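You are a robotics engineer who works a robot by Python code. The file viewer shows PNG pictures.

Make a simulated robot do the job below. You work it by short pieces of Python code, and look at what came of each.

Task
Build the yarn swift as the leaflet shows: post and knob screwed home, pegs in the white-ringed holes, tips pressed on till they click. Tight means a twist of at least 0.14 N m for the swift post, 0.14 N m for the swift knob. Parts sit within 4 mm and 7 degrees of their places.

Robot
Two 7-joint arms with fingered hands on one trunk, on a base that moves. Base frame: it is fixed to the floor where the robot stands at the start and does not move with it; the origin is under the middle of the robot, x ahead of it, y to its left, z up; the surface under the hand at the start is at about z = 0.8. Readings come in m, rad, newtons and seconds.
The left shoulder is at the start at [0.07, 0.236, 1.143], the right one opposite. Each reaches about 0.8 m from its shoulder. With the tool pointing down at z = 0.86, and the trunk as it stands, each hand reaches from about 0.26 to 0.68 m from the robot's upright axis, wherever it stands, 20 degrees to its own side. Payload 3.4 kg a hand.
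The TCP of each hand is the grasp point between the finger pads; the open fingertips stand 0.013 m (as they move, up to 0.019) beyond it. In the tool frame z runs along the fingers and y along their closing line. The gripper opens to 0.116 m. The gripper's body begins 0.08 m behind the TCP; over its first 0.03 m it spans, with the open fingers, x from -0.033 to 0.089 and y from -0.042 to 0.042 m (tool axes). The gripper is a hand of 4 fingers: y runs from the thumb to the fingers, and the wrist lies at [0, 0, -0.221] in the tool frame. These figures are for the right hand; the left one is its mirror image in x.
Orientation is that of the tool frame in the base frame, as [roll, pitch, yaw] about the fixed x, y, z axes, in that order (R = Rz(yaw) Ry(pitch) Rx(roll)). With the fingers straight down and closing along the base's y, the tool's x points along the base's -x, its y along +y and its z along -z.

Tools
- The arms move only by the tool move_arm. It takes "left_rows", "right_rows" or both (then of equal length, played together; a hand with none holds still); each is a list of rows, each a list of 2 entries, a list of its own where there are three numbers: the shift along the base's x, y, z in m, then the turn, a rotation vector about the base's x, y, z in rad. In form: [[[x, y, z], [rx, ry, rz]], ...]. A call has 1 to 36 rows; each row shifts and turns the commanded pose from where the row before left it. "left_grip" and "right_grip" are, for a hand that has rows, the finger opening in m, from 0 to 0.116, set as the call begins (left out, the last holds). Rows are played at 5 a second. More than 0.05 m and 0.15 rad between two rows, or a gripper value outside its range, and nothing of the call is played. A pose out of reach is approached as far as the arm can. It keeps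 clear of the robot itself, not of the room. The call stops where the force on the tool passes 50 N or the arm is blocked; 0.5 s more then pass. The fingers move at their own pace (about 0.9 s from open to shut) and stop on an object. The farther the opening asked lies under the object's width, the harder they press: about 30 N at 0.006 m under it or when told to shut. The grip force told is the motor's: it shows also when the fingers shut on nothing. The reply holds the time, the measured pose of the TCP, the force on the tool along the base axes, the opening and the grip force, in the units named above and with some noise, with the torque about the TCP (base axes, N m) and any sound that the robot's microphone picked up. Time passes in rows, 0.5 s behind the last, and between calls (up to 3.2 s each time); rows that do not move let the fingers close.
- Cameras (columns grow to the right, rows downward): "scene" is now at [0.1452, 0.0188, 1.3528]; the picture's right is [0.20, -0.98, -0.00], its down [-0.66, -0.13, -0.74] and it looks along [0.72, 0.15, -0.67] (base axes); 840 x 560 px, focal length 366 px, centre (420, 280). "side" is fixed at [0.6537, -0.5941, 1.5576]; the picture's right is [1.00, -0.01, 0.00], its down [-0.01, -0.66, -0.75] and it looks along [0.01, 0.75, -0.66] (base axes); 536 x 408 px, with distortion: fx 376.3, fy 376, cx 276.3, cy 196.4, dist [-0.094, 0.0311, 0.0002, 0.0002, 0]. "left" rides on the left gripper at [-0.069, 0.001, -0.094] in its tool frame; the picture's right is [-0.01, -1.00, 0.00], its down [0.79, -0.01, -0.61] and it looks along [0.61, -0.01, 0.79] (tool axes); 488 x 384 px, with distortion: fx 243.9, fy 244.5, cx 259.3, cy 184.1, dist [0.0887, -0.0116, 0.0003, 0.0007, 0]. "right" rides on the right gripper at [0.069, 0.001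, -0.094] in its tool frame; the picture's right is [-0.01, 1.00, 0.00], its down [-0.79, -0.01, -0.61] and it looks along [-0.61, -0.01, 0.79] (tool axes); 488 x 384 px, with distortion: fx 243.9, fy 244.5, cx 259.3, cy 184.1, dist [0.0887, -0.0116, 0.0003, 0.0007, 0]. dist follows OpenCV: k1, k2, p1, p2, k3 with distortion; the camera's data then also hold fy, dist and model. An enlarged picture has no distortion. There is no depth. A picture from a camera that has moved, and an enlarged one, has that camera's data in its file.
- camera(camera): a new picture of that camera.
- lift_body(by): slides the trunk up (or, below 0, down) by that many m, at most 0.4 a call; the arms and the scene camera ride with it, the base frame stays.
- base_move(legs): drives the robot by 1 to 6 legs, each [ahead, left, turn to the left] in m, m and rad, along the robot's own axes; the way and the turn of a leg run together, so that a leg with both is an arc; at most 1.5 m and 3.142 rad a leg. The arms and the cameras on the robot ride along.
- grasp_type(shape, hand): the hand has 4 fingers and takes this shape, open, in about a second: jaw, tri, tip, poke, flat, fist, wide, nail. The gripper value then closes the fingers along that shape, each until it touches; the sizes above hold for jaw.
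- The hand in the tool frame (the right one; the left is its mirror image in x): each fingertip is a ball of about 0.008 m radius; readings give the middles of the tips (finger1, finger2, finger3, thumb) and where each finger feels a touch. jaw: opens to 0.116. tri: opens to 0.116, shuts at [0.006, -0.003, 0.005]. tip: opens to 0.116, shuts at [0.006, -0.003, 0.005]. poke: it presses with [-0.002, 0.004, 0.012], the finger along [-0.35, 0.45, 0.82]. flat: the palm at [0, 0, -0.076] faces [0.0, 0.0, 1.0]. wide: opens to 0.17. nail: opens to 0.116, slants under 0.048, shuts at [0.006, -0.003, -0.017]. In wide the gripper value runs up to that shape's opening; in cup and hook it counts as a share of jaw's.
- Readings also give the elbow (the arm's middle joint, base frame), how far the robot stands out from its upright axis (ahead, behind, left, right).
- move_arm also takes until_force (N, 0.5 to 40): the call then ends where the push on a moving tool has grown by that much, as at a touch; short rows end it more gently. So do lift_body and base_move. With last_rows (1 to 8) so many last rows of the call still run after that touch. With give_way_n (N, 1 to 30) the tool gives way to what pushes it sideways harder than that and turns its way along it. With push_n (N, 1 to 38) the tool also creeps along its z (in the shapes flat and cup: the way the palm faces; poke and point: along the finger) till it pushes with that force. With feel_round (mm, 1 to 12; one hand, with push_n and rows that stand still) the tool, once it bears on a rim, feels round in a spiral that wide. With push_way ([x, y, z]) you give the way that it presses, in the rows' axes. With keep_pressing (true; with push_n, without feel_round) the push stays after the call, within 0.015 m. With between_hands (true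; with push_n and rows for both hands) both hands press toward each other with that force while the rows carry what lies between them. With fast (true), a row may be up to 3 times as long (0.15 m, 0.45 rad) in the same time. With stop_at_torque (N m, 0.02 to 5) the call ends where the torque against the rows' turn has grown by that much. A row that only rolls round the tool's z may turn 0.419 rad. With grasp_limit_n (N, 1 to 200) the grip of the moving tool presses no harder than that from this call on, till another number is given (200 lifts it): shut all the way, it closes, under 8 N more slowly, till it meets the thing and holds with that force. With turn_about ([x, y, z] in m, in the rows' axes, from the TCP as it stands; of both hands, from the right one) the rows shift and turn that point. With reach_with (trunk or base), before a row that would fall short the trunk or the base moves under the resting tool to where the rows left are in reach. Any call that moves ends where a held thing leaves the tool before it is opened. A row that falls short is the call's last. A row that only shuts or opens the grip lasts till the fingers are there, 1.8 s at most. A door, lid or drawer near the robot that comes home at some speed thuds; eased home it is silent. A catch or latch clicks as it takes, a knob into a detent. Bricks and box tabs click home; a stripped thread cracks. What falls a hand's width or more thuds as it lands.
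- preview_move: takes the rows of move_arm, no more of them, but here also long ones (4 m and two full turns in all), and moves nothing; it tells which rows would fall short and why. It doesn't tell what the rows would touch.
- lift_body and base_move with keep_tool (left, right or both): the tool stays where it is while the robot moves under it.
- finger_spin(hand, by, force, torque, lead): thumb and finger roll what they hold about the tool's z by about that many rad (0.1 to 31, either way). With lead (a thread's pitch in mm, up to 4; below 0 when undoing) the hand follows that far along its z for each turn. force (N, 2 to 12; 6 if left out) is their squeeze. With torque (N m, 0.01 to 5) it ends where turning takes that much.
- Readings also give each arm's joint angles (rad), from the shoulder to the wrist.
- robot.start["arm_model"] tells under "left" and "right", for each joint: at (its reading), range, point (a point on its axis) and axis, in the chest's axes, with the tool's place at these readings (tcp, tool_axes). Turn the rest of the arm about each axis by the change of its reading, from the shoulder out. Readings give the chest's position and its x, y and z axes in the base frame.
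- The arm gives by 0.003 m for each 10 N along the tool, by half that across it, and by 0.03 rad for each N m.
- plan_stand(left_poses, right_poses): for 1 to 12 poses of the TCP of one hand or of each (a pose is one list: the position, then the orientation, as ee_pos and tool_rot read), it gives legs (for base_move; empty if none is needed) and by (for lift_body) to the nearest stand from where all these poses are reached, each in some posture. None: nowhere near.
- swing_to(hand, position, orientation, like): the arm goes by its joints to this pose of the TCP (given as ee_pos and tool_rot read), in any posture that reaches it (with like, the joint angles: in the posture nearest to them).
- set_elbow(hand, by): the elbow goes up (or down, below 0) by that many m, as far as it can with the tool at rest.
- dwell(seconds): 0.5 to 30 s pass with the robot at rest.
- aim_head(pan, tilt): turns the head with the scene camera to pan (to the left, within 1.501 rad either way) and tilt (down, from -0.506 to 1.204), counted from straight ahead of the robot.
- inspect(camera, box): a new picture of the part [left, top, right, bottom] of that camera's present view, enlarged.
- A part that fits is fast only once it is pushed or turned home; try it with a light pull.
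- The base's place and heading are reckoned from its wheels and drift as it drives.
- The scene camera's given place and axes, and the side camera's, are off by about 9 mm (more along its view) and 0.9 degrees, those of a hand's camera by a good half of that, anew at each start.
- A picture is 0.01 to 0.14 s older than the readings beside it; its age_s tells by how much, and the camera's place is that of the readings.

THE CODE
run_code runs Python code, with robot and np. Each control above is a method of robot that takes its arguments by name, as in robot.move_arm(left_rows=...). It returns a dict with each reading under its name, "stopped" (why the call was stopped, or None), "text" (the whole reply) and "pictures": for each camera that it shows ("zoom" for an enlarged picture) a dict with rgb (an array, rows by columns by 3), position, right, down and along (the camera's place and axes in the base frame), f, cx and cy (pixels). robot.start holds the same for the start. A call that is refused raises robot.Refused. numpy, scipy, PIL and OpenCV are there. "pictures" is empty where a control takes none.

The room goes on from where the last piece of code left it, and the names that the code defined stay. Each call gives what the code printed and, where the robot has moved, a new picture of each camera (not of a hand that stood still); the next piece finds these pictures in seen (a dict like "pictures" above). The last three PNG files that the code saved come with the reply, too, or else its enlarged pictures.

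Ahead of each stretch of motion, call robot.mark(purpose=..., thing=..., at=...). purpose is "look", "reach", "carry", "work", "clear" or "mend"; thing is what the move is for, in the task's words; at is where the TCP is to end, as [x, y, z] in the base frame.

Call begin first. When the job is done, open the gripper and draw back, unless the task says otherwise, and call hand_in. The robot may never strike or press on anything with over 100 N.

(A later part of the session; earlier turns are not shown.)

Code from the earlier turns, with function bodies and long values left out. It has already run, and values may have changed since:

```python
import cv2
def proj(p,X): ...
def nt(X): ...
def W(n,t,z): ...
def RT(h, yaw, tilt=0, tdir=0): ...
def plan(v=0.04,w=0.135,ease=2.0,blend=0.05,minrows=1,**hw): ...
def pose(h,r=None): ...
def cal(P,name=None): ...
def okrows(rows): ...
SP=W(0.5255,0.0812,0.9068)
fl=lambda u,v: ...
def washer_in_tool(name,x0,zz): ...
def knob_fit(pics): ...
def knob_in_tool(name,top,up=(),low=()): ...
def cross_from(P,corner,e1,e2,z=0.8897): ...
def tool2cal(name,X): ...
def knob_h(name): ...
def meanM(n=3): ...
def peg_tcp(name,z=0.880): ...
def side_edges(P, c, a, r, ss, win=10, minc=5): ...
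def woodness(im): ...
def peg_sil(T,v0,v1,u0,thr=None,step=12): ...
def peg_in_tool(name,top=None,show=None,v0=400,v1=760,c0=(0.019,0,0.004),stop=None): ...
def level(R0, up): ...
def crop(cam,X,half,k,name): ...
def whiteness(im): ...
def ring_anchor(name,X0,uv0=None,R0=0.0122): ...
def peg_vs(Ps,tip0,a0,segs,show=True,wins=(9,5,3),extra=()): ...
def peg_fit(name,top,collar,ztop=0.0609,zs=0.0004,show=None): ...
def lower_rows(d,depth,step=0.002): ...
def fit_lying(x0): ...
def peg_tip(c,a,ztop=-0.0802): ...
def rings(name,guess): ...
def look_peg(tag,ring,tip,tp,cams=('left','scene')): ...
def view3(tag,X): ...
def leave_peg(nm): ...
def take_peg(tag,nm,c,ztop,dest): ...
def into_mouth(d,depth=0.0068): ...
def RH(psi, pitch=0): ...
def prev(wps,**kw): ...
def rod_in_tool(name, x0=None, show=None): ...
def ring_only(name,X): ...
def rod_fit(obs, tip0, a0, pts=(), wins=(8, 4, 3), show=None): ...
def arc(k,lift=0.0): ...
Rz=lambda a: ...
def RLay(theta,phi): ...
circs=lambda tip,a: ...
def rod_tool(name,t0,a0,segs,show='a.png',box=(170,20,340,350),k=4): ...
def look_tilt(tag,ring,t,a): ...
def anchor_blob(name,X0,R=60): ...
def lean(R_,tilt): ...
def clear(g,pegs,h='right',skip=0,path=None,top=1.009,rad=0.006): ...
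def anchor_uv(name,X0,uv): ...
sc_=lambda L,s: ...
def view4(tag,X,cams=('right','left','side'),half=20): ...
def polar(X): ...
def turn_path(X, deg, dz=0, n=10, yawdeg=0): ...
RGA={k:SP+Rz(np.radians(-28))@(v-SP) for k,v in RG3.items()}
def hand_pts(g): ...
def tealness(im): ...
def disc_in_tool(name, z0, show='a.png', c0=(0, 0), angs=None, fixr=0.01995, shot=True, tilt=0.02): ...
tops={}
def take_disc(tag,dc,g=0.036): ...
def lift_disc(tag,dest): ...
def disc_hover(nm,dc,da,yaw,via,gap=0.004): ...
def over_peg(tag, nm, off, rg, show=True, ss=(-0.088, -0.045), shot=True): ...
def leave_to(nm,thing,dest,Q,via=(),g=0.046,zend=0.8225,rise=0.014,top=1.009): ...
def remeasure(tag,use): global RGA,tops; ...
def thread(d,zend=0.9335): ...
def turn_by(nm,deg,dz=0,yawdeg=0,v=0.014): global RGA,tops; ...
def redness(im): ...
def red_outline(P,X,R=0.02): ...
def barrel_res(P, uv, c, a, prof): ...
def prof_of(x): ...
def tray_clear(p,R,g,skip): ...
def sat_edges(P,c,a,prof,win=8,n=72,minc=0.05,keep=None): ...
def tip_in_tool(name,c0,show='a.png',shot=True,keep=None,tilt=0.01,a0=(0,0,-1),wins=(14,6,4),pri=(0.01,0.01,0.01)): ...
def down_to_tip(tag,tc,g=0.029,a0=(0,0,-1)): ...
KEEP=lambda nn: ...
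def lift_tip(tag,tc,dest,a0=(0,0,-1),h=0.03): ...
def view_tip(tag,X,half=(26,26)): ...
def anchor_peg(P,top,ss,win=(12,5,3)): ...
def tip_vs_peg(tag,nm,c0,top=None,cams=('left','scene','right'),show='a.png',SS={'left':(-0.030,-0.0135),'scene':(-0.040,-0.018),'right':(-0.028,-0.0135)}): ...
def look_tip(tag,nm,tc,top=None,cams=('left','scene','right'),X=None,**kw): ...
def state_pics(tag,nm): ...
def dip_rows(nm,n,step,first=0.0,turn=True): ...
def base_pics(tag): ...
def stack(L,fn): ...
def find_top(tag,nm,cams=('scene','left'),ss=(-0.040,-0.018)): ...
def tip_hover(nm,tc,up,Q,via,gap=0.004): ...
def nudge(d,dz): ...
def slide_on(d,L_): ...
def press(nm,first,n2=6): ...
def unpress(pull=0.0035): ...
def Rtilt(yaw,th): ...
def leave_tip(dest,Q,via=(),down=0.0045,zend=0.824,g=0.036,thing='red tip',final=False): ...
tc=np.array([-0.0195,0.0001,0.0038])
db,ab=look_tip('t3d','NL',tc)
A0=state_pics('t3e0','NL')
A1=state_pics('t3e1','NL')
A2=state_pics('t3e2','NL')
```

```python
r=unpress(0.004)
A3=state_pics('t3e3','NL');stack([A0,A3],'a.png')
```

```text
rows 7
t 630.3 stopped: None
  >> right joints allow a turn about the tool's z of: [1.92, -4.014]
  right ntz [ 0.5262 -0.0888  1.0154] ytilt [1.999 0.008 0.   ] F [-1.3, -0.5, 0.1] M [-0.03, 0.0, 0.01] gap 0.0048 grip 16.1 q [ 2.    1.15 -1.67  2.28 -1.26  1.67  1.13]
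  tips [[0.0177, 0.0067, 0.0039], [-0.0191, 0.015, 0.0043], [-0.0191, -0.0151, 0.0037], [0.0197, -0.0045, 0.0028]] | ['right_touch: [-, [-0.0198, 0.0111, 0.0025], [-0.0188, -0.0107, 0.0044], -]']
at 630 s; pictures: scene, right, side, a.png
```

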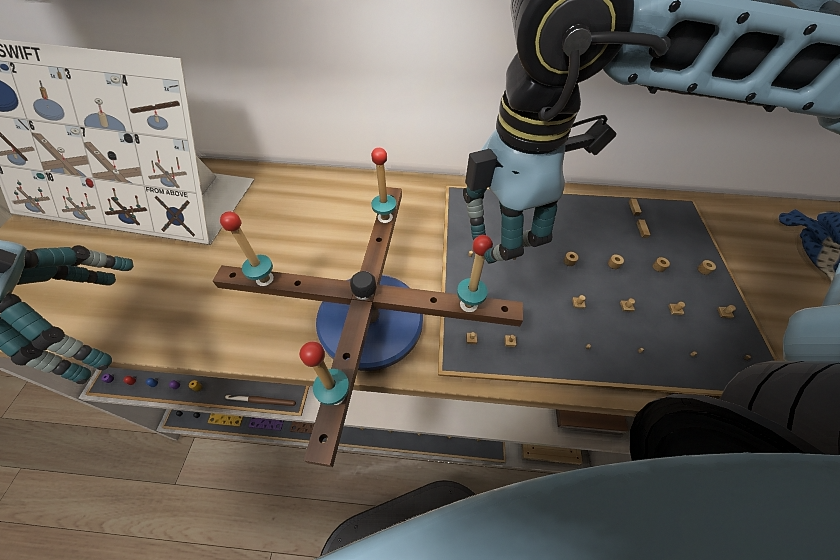

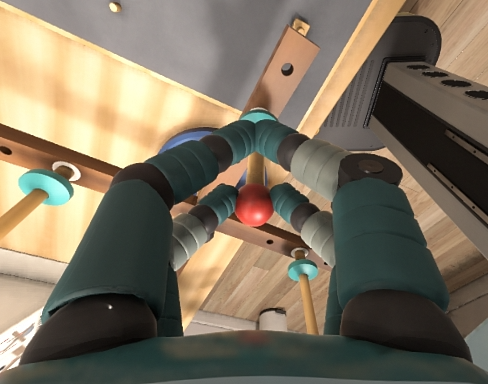

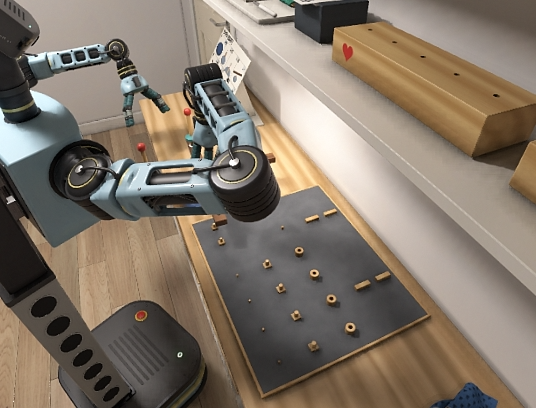

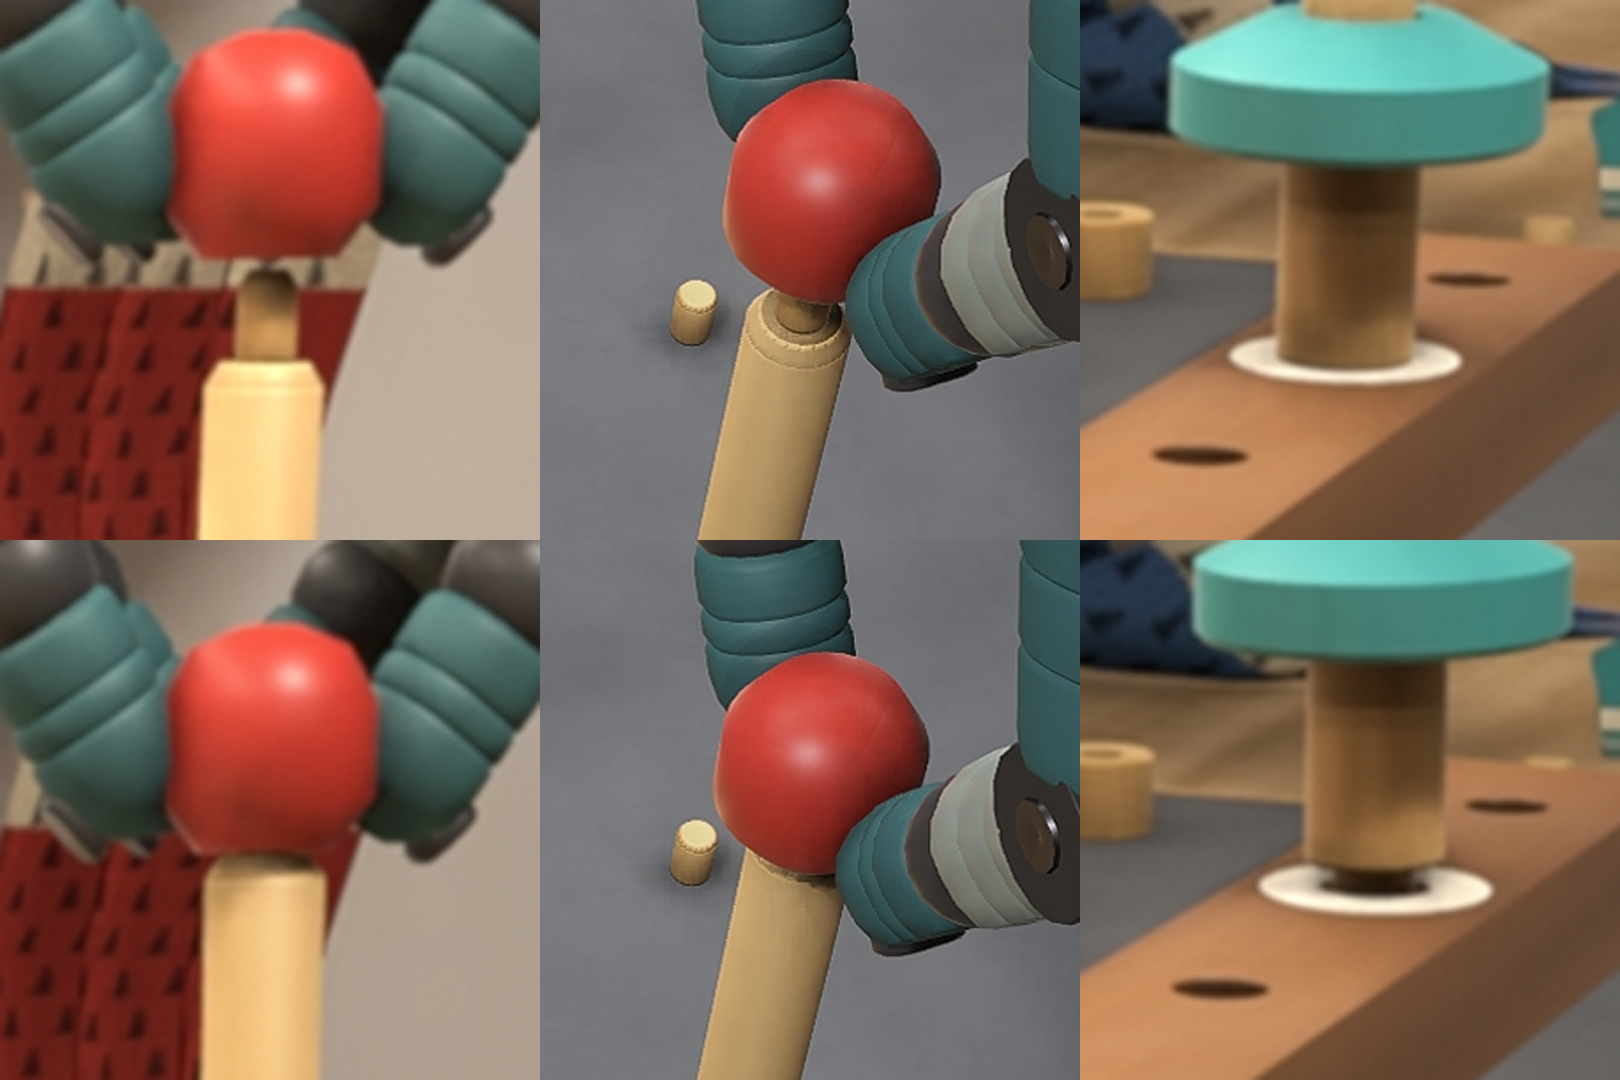

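```python
p,R=pose('right');print(nt(p),nt(R[:,0]),nt(R[:,2]))
u=R[:,0].copy();u[2]=0;u/=np.linalg.norm(u)
wps=[(p+u*0.035+[0,0,0.006-0.0042],R,0.015),(W(0.55,-0.27,1.03),RT('right',2.0))]
rows=plan(v=0.036,right=wps);print(len(rows['right_rows']),clear(0.036,tops,skip=2,top=1.023,rad=0.011),okrows(rows))
print({k:nt(v).round(3) for k,v in tops.items()},nt(SP))
```

```text
[ 0.5272 -0.0879  1.0175] [ 0.4142 -0.9102  0.0021] [ 0.0057  0.0003 -1.    ]
 clear {'FR': (0.29, 2), 'NR': (0.162, 2), 'NL': (0.022, 2), 'FL': (0.216, 2), 'shelf': (0.047, 8)}
8 {'FR': (0.29, 2), 'NR': (0.162, 2), 'NL': (0.022, 2), 'FL': (0.216, 2), 'shelf': (0.047, 8)} True
{'FR': array([0.535, 0.23 , 1.008]), 'NR': array([0.676, 0.072, 1.008]), 'NL': array([ 0.516, -0.068,  1.008]), 'FL': array([0.376, 0.089, 1.008])} [0.5255 0.0812 0.9068]
at 630 s; pictures: scene, side
```

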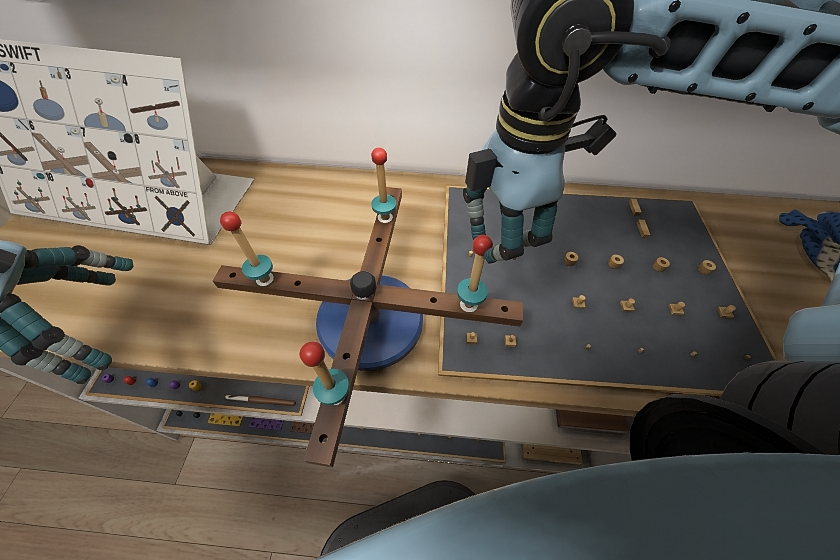

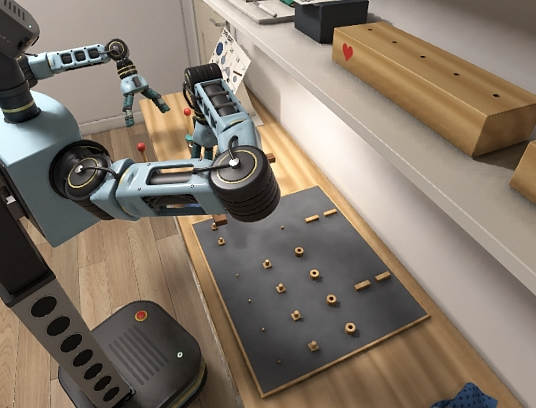

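```python
robot.mark(purpose='work',thing='red tip',at=[float(v) for v in p-[0,0,0.0045]])
r=leave_tip(None,None,via=[(W(0.55,-0.27,1.03),RT('right',2.0))],down=0.0045,final=True)
print(r['text'][-900:])
```

```text
 clear {'FR': (0.29, 2), 'NR': (0.162, 2), 'NL': (0.022, 2), 'FL': (0.216, 2), 'shelf': (0.047, 8)}
t 632.2 stopped: None
  >> right joints allow a turn about the tool's z of: [1.92, -4.014]
  right ntz [ 0.5264 -0.0883  1.0111] ytilt [ 1.998  0.007 -0.   ] F [0.4, 0.4, 0.3] M [0.0, 0.02, -0.01] gap 0.0355 grip 0.1 q [ 1.99  1.15 -1.68  2.29 -1.27  1.66  1.13]
rows 8
t 634.3 stopped: None
  >> right joints allow a turn about the tool's z of: [2.443, -3.491]
  right ntz [ 0.5525 -0.2719  1.0302] ytilt [ 2.008 -0.001  0.001] F [0.6, 0.3, -0.3] M [-0.04, 0.03, 0.01] gap 0.0352 grip 0.0 q [ 2.03  1.77 -1.58  2.27 -1.34  1.96  0.53]
es: [1.421, 1.246, -1.377, 1.789, -1.124, 1.405, 0.408]
left_elbow: [-0.1081, 0.4785, 1.1327]
right_ee_pos: [0.615, -0.0304, 1.0302]
right_tool_rot: [3.141, 0.001, -0.726]
right_wrist_force: [0.6, 0.3, -0.3]
right_moment: [-0.04, 0.03, 0.01]
right_finger_gap: 0.0352
right_finger_force: 0.0
right_shape: jaw
right_fingertips: [[0.0189, 0.026, 0.0055], [-0.0186, 0.026, 0.0053], [-0.0195, -0.0262, 0.0048], [0.0189, -0.0255, 0.0052]]
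right_joint angles: [2.032, 1.773, -1.581, 2.274, -1.342, 1.963, 0.527]
right_elbow: [0.5285, -0.2986, 1.128]
right joints allow a turn about the tool's z of: [2.443, -3.491]
trunk travel left (down, up): [-0.651, 0.289]
robot x, y, heading: [0.1259, 0.0077, 0.825]
stands out: [0.526, 0.263, 0.552, 0.572]
chest position: [0.1251, 0.0151, 1.1403]
chest axes: [[0.6791, 0.734, -0.0018], [-0.734, 0.6791, 0.0002], [0.0014, 0.0012, 1.0]]
head pan, tilt: [-0.353, 0.949]
at 634 s; pictures: scene, right, side
```

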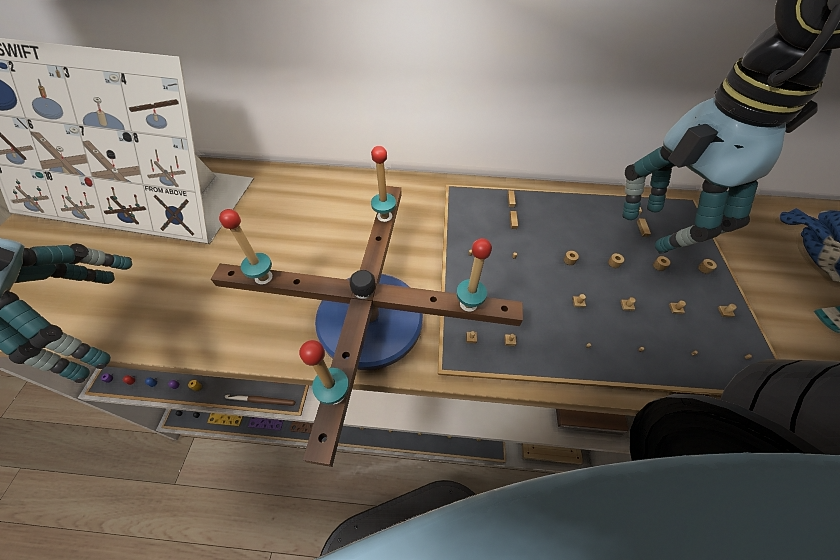

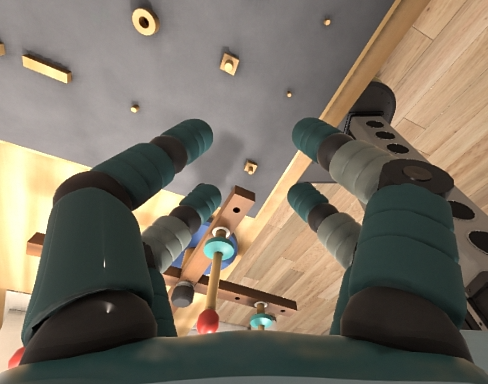

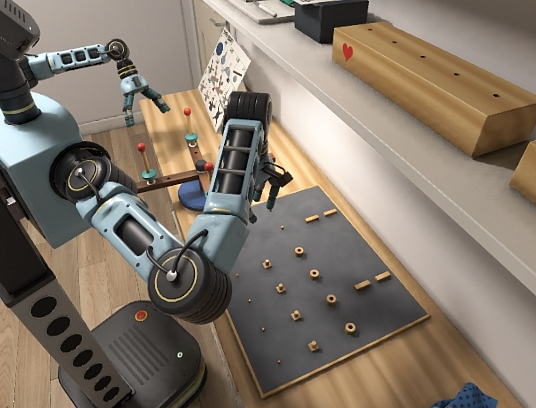

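```python
from PIL import Image
a=robot.inspect(camera='scene',box=[190,130,550,480])['pictures']['zoom']['rgb']
b=robot.inspect(camera='scene',box=[0,30,230,250])['pictures']['zoom']['rgb']
c=robot.inspect(camera='side',box=[120,90,240,220])['pictures']['zoom']['rgb']
Image.fromarray(a).save('a.png');Image.fromarray(b).save('b.png');Image.fromarray(c).save('c.png');print(a.shape,b.shape,c.shape)
```

```text
(560, 840, 3) (560, 840, 3) (408, 536, 3)
at 634 s; pictures: a.png, b.png, c.png
```

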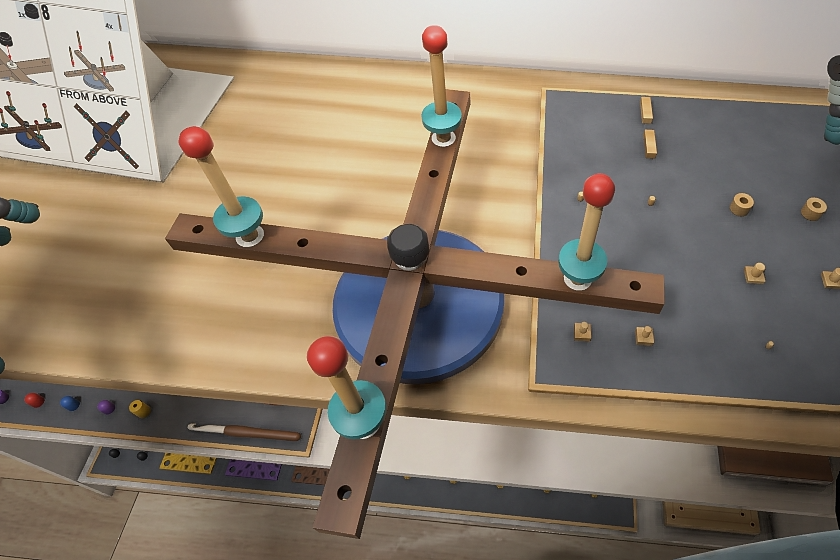

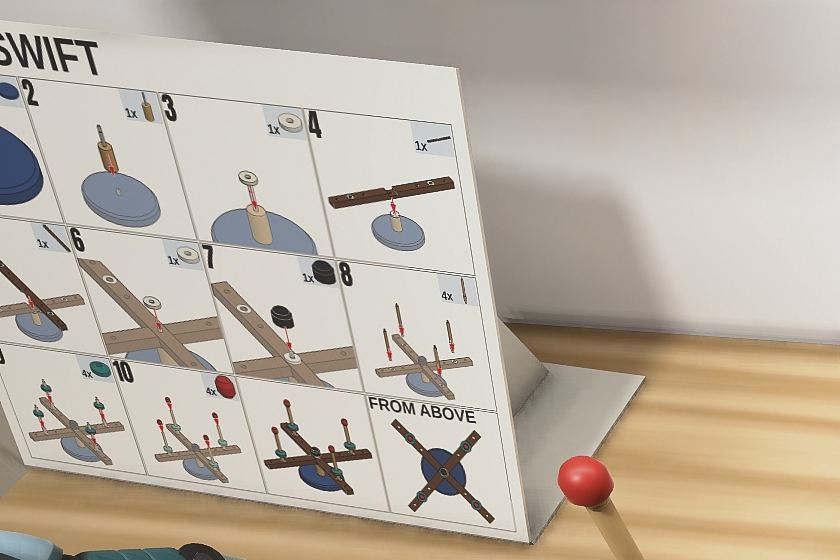

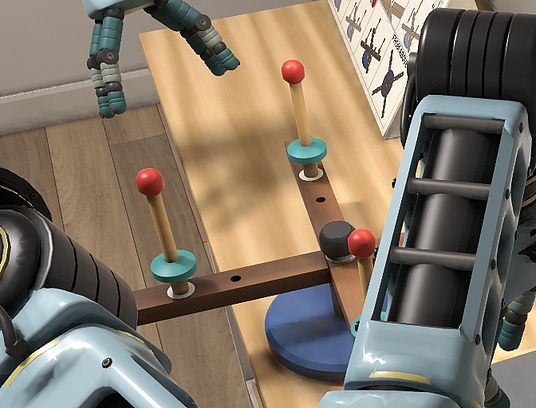

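```python
def tile(cm,C,hw_=0.03,nm_='t',flip=False,hf=(36,36)):
    crop(cm,C,hf,6,nm_);P=cal(nm_);u,v=proj(P,C).astype(int);hw=int(hw_*P['f']/np.linalg.norm(C-P['position']))
    Q=np.pad(P['rgb'],((600,600),(600,600),(0,0)))[v+600-hw:v+600+hw,u+600-hw:u+600+hw]
    return cv2.resize(Q[::-1,::-1] if flip else Q,(380,380),interpolation=cv2.INTER_CUBIC)
rowsI=[]
for cm,flip in (('scene',False),('left',True),('right',True),('side',False)):
    row=[]
    for k in ('FR','FL','NL','NR'):
        try: row.append(tile(cm,RGA[k]+[0,0,0.012],0.032,'f'+cm+k,flip))
        except Exception as e:
            print(cm,k,str(e)[:80]);row.append(np.zeros((380,380,3),np.uint8))
    rowsI.append(np.hstack(row))
Image.fromarray(np.vstack(rowsI[:2])).save('a.png');Image.fromarray(np.vstack(rowsI[2:])).save('b.png')
row=[tile('scene',tops[k],0.03,'tp'+k) for k in ('FR','FL','NL','NR')]
row2=[]
for cm,flip in (('scene',False),('left',True),('right',True),('side',False)):
    try: row2.append(tile(cm,SP+[0,0,0.0],0.04,'kn'+cm,flip,hf=(40,40)))
    except Exception as e: print(cm,str(e)[:80]);row2.append(np.zeros((380,380,3),np.uint8))
Image.fromarray(np.vstack([np.hstack(row),np.hstack(row2)])).save('c.png')
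```

```text
at 634 s; pictures: a.png, b.png, c.png
```

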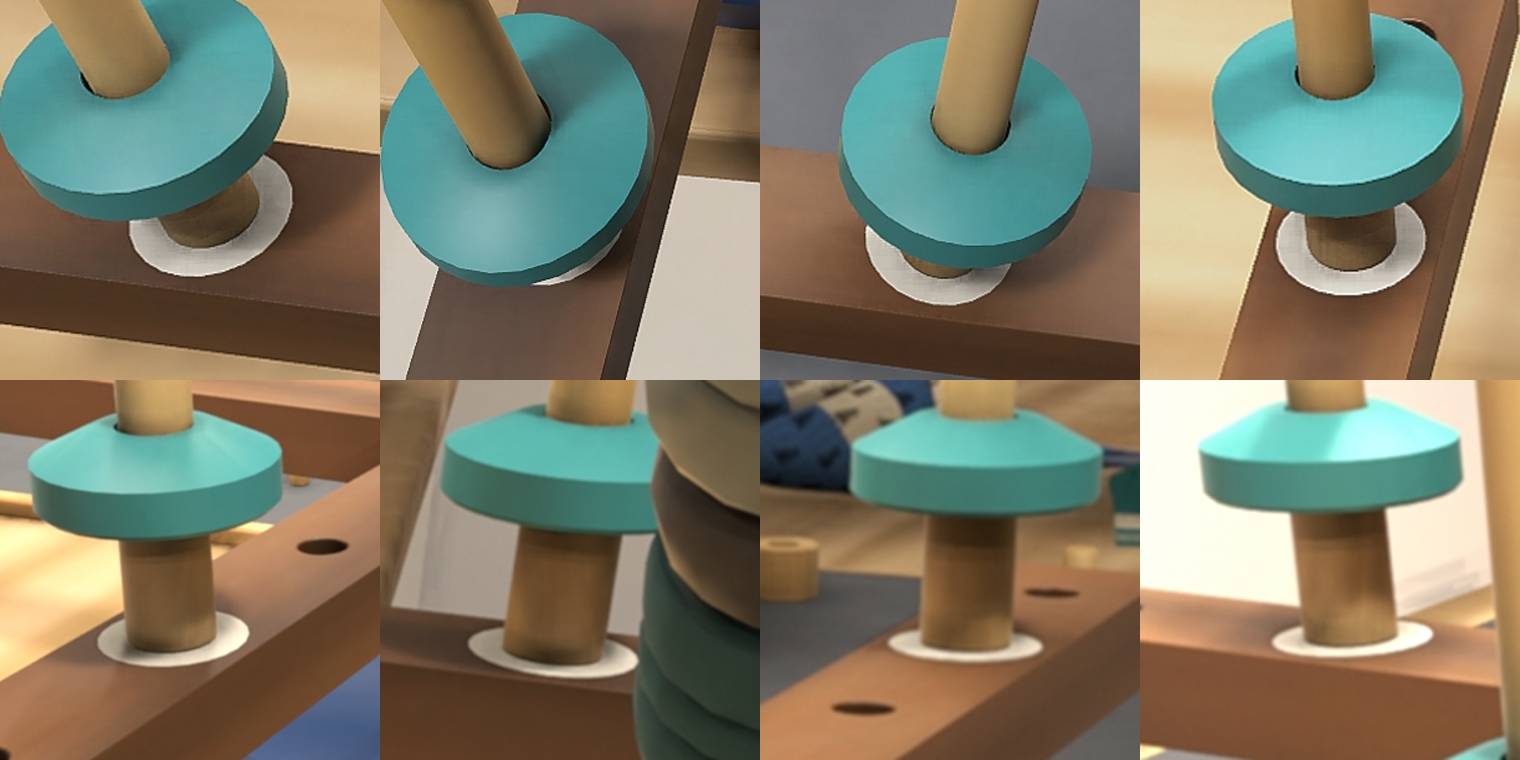

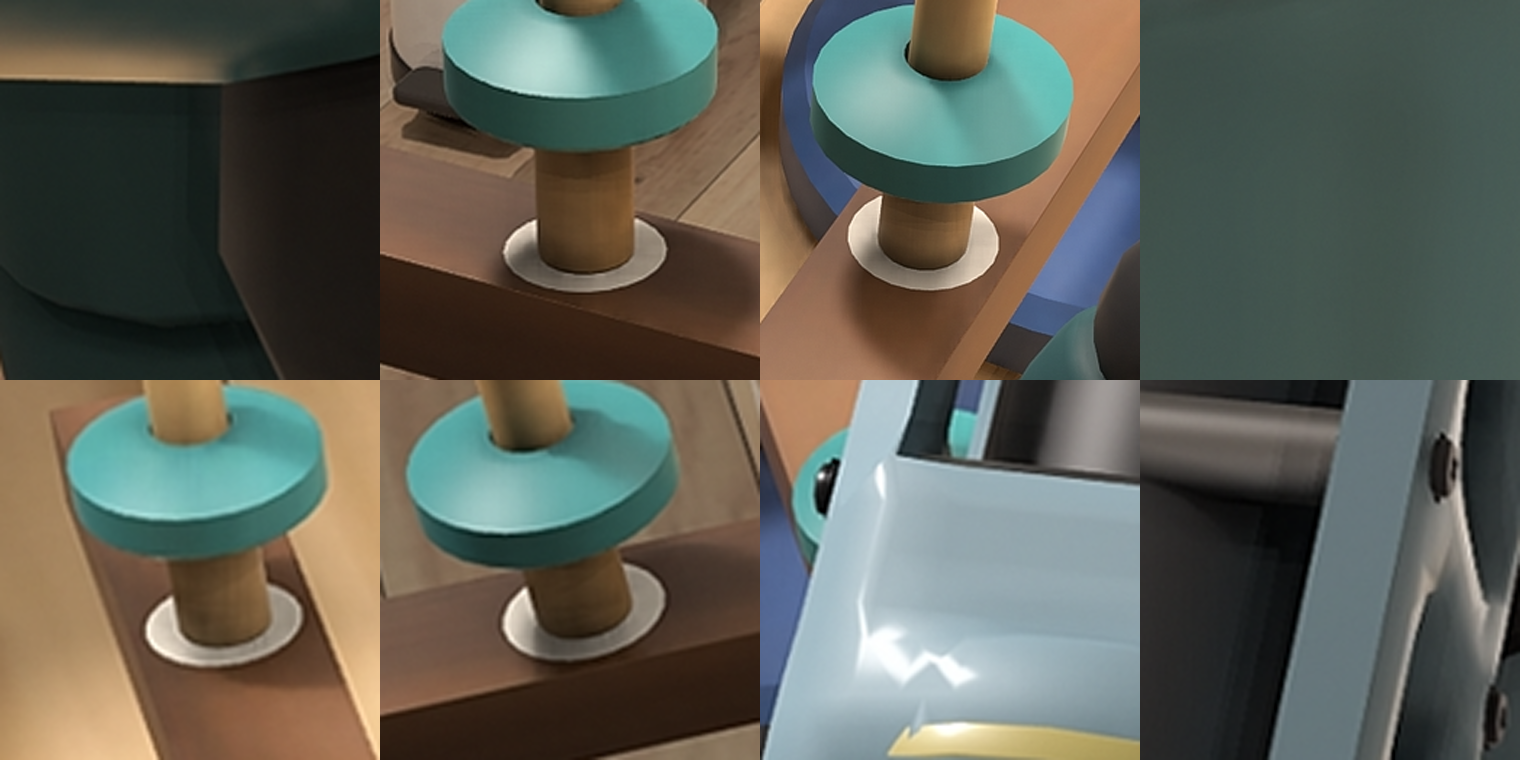

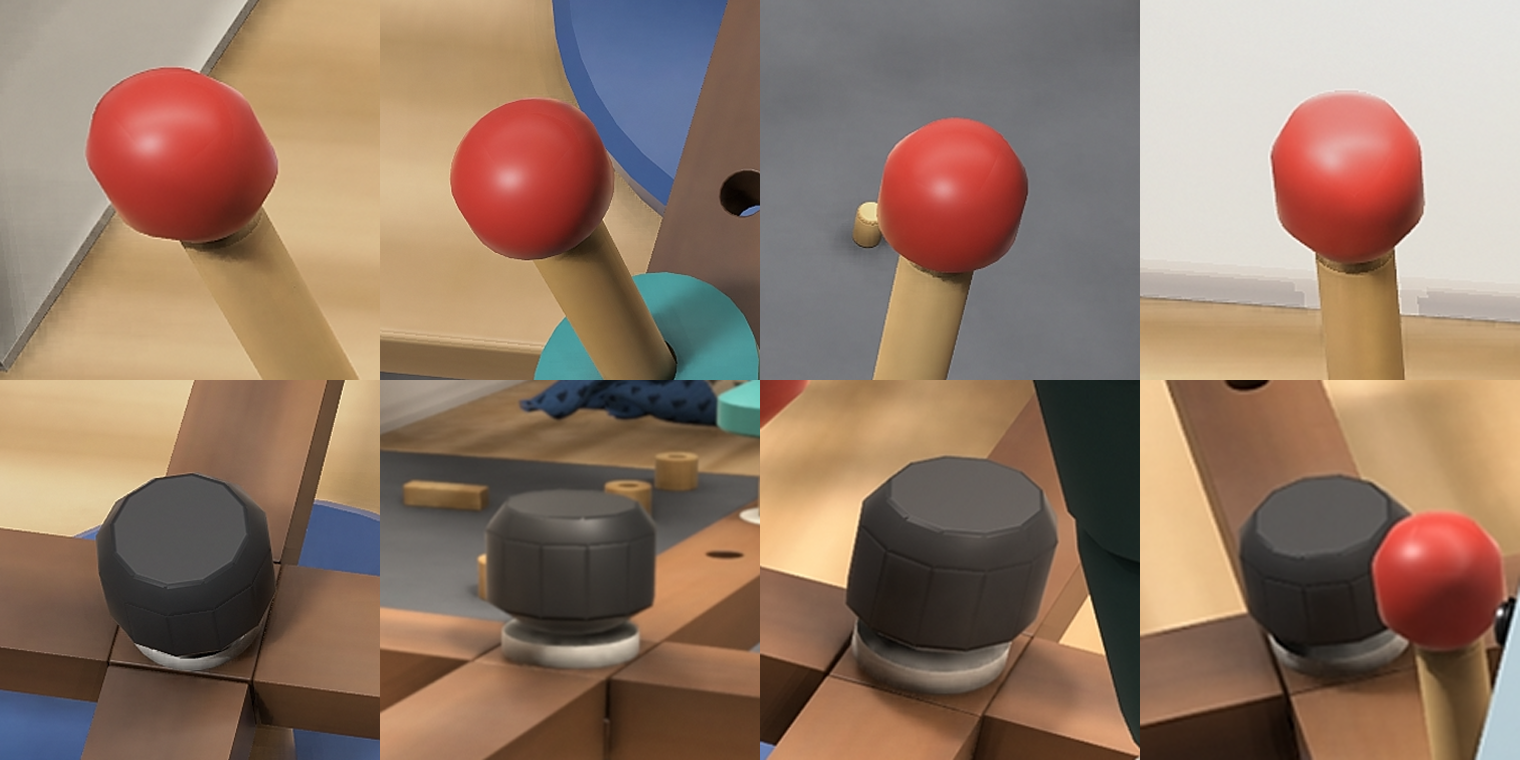

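```python
row=[]
for k in ('FR','FL','NL','NR'):
    try: row.append(tile('left',tops[k],0.03,'tl'+k,True))
    except Exception as e: print(k,str(e)[:80]);row.append(np.zeros((380,380,3),np.uint8))
Image.fromarray(np.hstack(row)).save('a.png')
Image.fromarray(base_pics('fin')).save('b.png')
# triangulate the red tips from scene and left
def red_c(nm_,C):
    P=cal(nm_);I=P['rgb'].astype(int);m=((I[...,0]>1.7*I[...,1])&(I[...,0]>1.7*I[...,2])&(I[...,0]>90)).astype(np.uint8)
    m=cv2.morphologyEx(m,cv2.MORPH_CLOSE,np.ones((9,9),np.uint8))
    n,l,s,c=cv2.connectedComponentsWithStats(m);uv=proj(P,C);i=1+np.argmin([np.linalg.norm(c[j]-uv)+1e4*(s[j,4]<800) for j in range(1,n)])
    pts=np.argwhere(l==i)[:,::-1].astype(np.int32);h=cv2.convexHull(pts);M=cv2.moments(h);u,v=M['m10']/M['m00'],M['m01']/M['m00']
    d=np.array(P['along'])+np.array(P['right'])*(u-P['cx'])/P['f']+np.array(P['down'])*(v-P['cy'])/P['f']
    return np.array(P['position']),d/np.linalg.norm(d)
T={}
for k in ('FR','FL','NL','NR'):
    try:
        rs=[red_c('tp'+k,tops[k]),red_c('tl'+k,tops[k])]
        A=sum(np.eye(3)-np.outer(d,d) for o,d in rs);b=sum((np.eye(3)-np.outer(d,d))@o for o,d in rs);X=np.linalg.solve(A,b);T[k]=X
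        print(k,nt(X).round(4),'r',np.linalg.norm(X[:2]-SP[:2]).round(4),[np.linalg.norm(np.cross(X-o,d)).round(4) for o,d in rs])
    except Exception as e: print(k,'fail',e)
```

```text
FR [0.5386 0.2315 1.0094] r 0.1508 [np.float64(0.001), np.float64(0.001)]
FL fail float division by zero
NL [ 0.5254 -0.0703  0.996 ] r 0.1515 [np.float64(0.0001), np.float64(0.0001)]
NR [0.675  0.069  1.0092] r 0.15 [np.float64(0.0007), np.float64(0.0007)]
at 634 s; pictures: a.png, b.png
```

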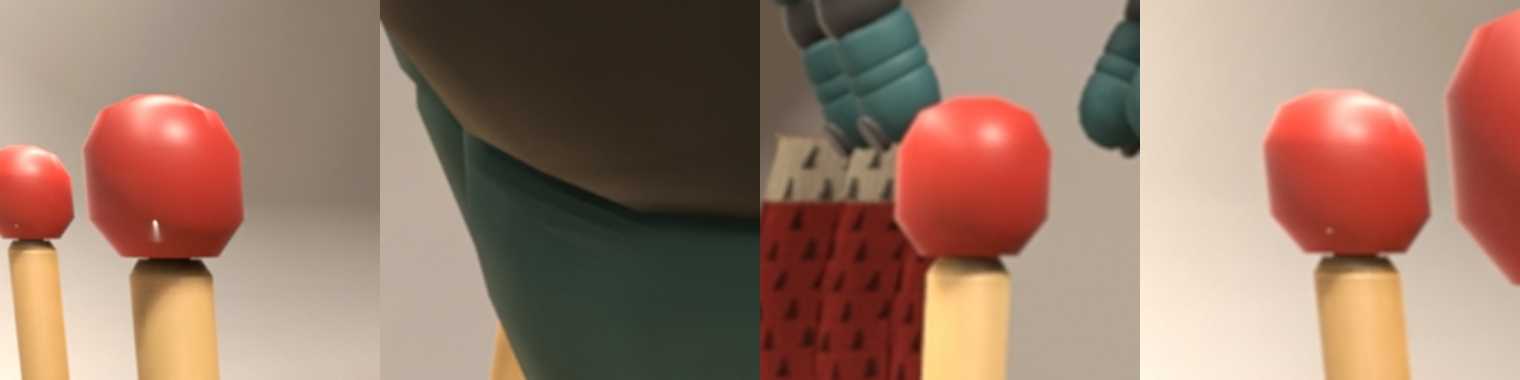

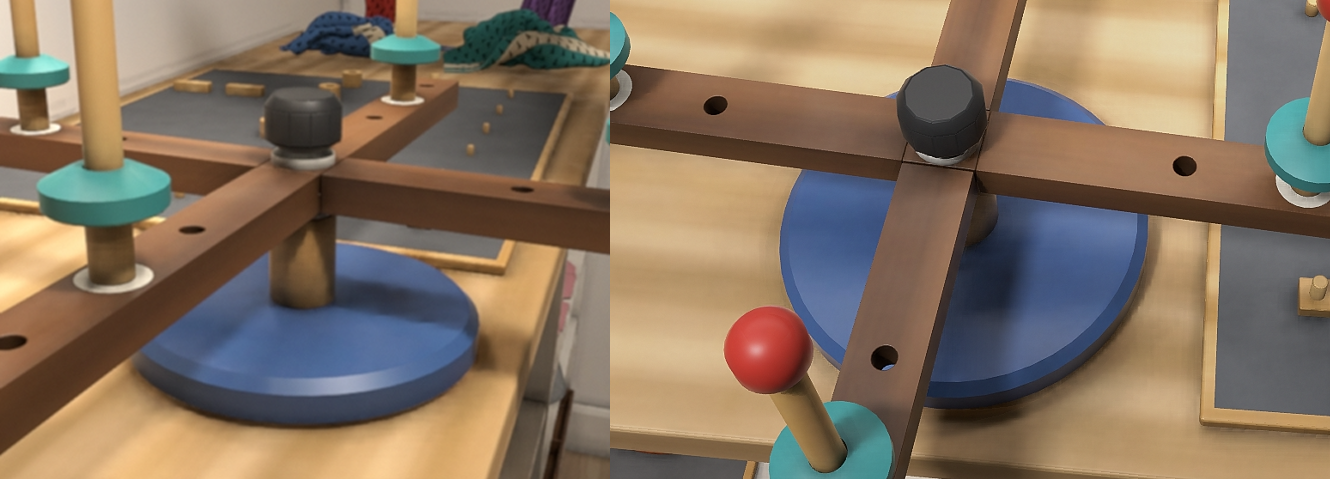

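```python
row=[]
for k,cm in (('FL','side'),('FL','right'),('NL','side'),('NL','right')):
    try:
        row.append(tile(cm,tops[k],0.03,'u'+cm+k,cm=='right'))
        rs=[red_c('tp'+k,tops[k]),red_c('u'+cm+k,tops[k])]
        A=sum(np.eye(3)-np.outer(d,d) for o,d in rs);b=sum((np.eye(3)-np.outer(d,d))@o for o,d in rs);X=np.linalg.solve(A,b)
        print(k,cm,nt(X).round(4),'r',np.linalg.norm(X[:2]-SP[:2]).round(4),[float(np.linalg.norm(np.cross(X-o,d)).round(4)) for o,d in rs])
    except Exception as e: print(k,cm,'fail',str(e)[:80])
Image.fromarray(np.hstack(row)).save('a.png')
```

```text
FL side [0.3761 0.0954 1.0099] r 0.15 [0.0004, 0.0004]
FL right fail 418 is not a number from 0 to 384
NL side [ 0.5132 -0.0679  1.0099] r 0.1496 [0.0003, 0.0003]
NL right [ 0.514  -0.0682  1.0087] r 0.1499 [0.0006, 0.0006]
at 634 s; pictures: a.png
```

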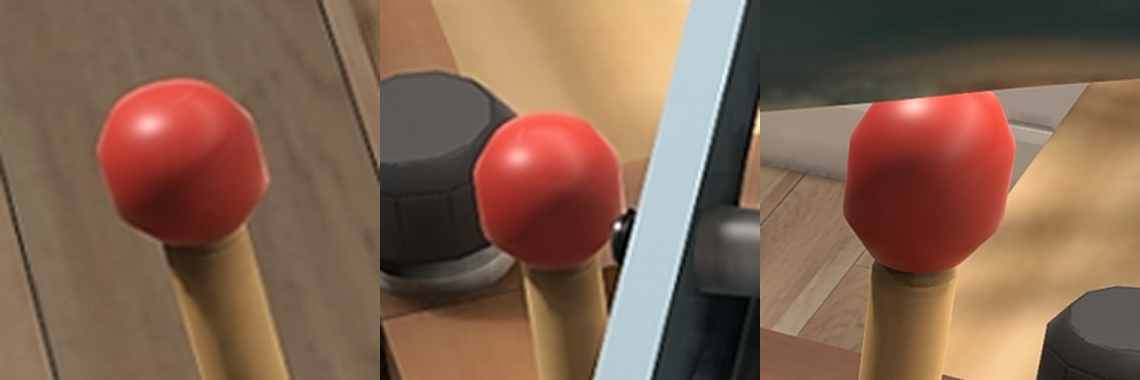

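Request:
hand_in()

```text
Handed in.
```

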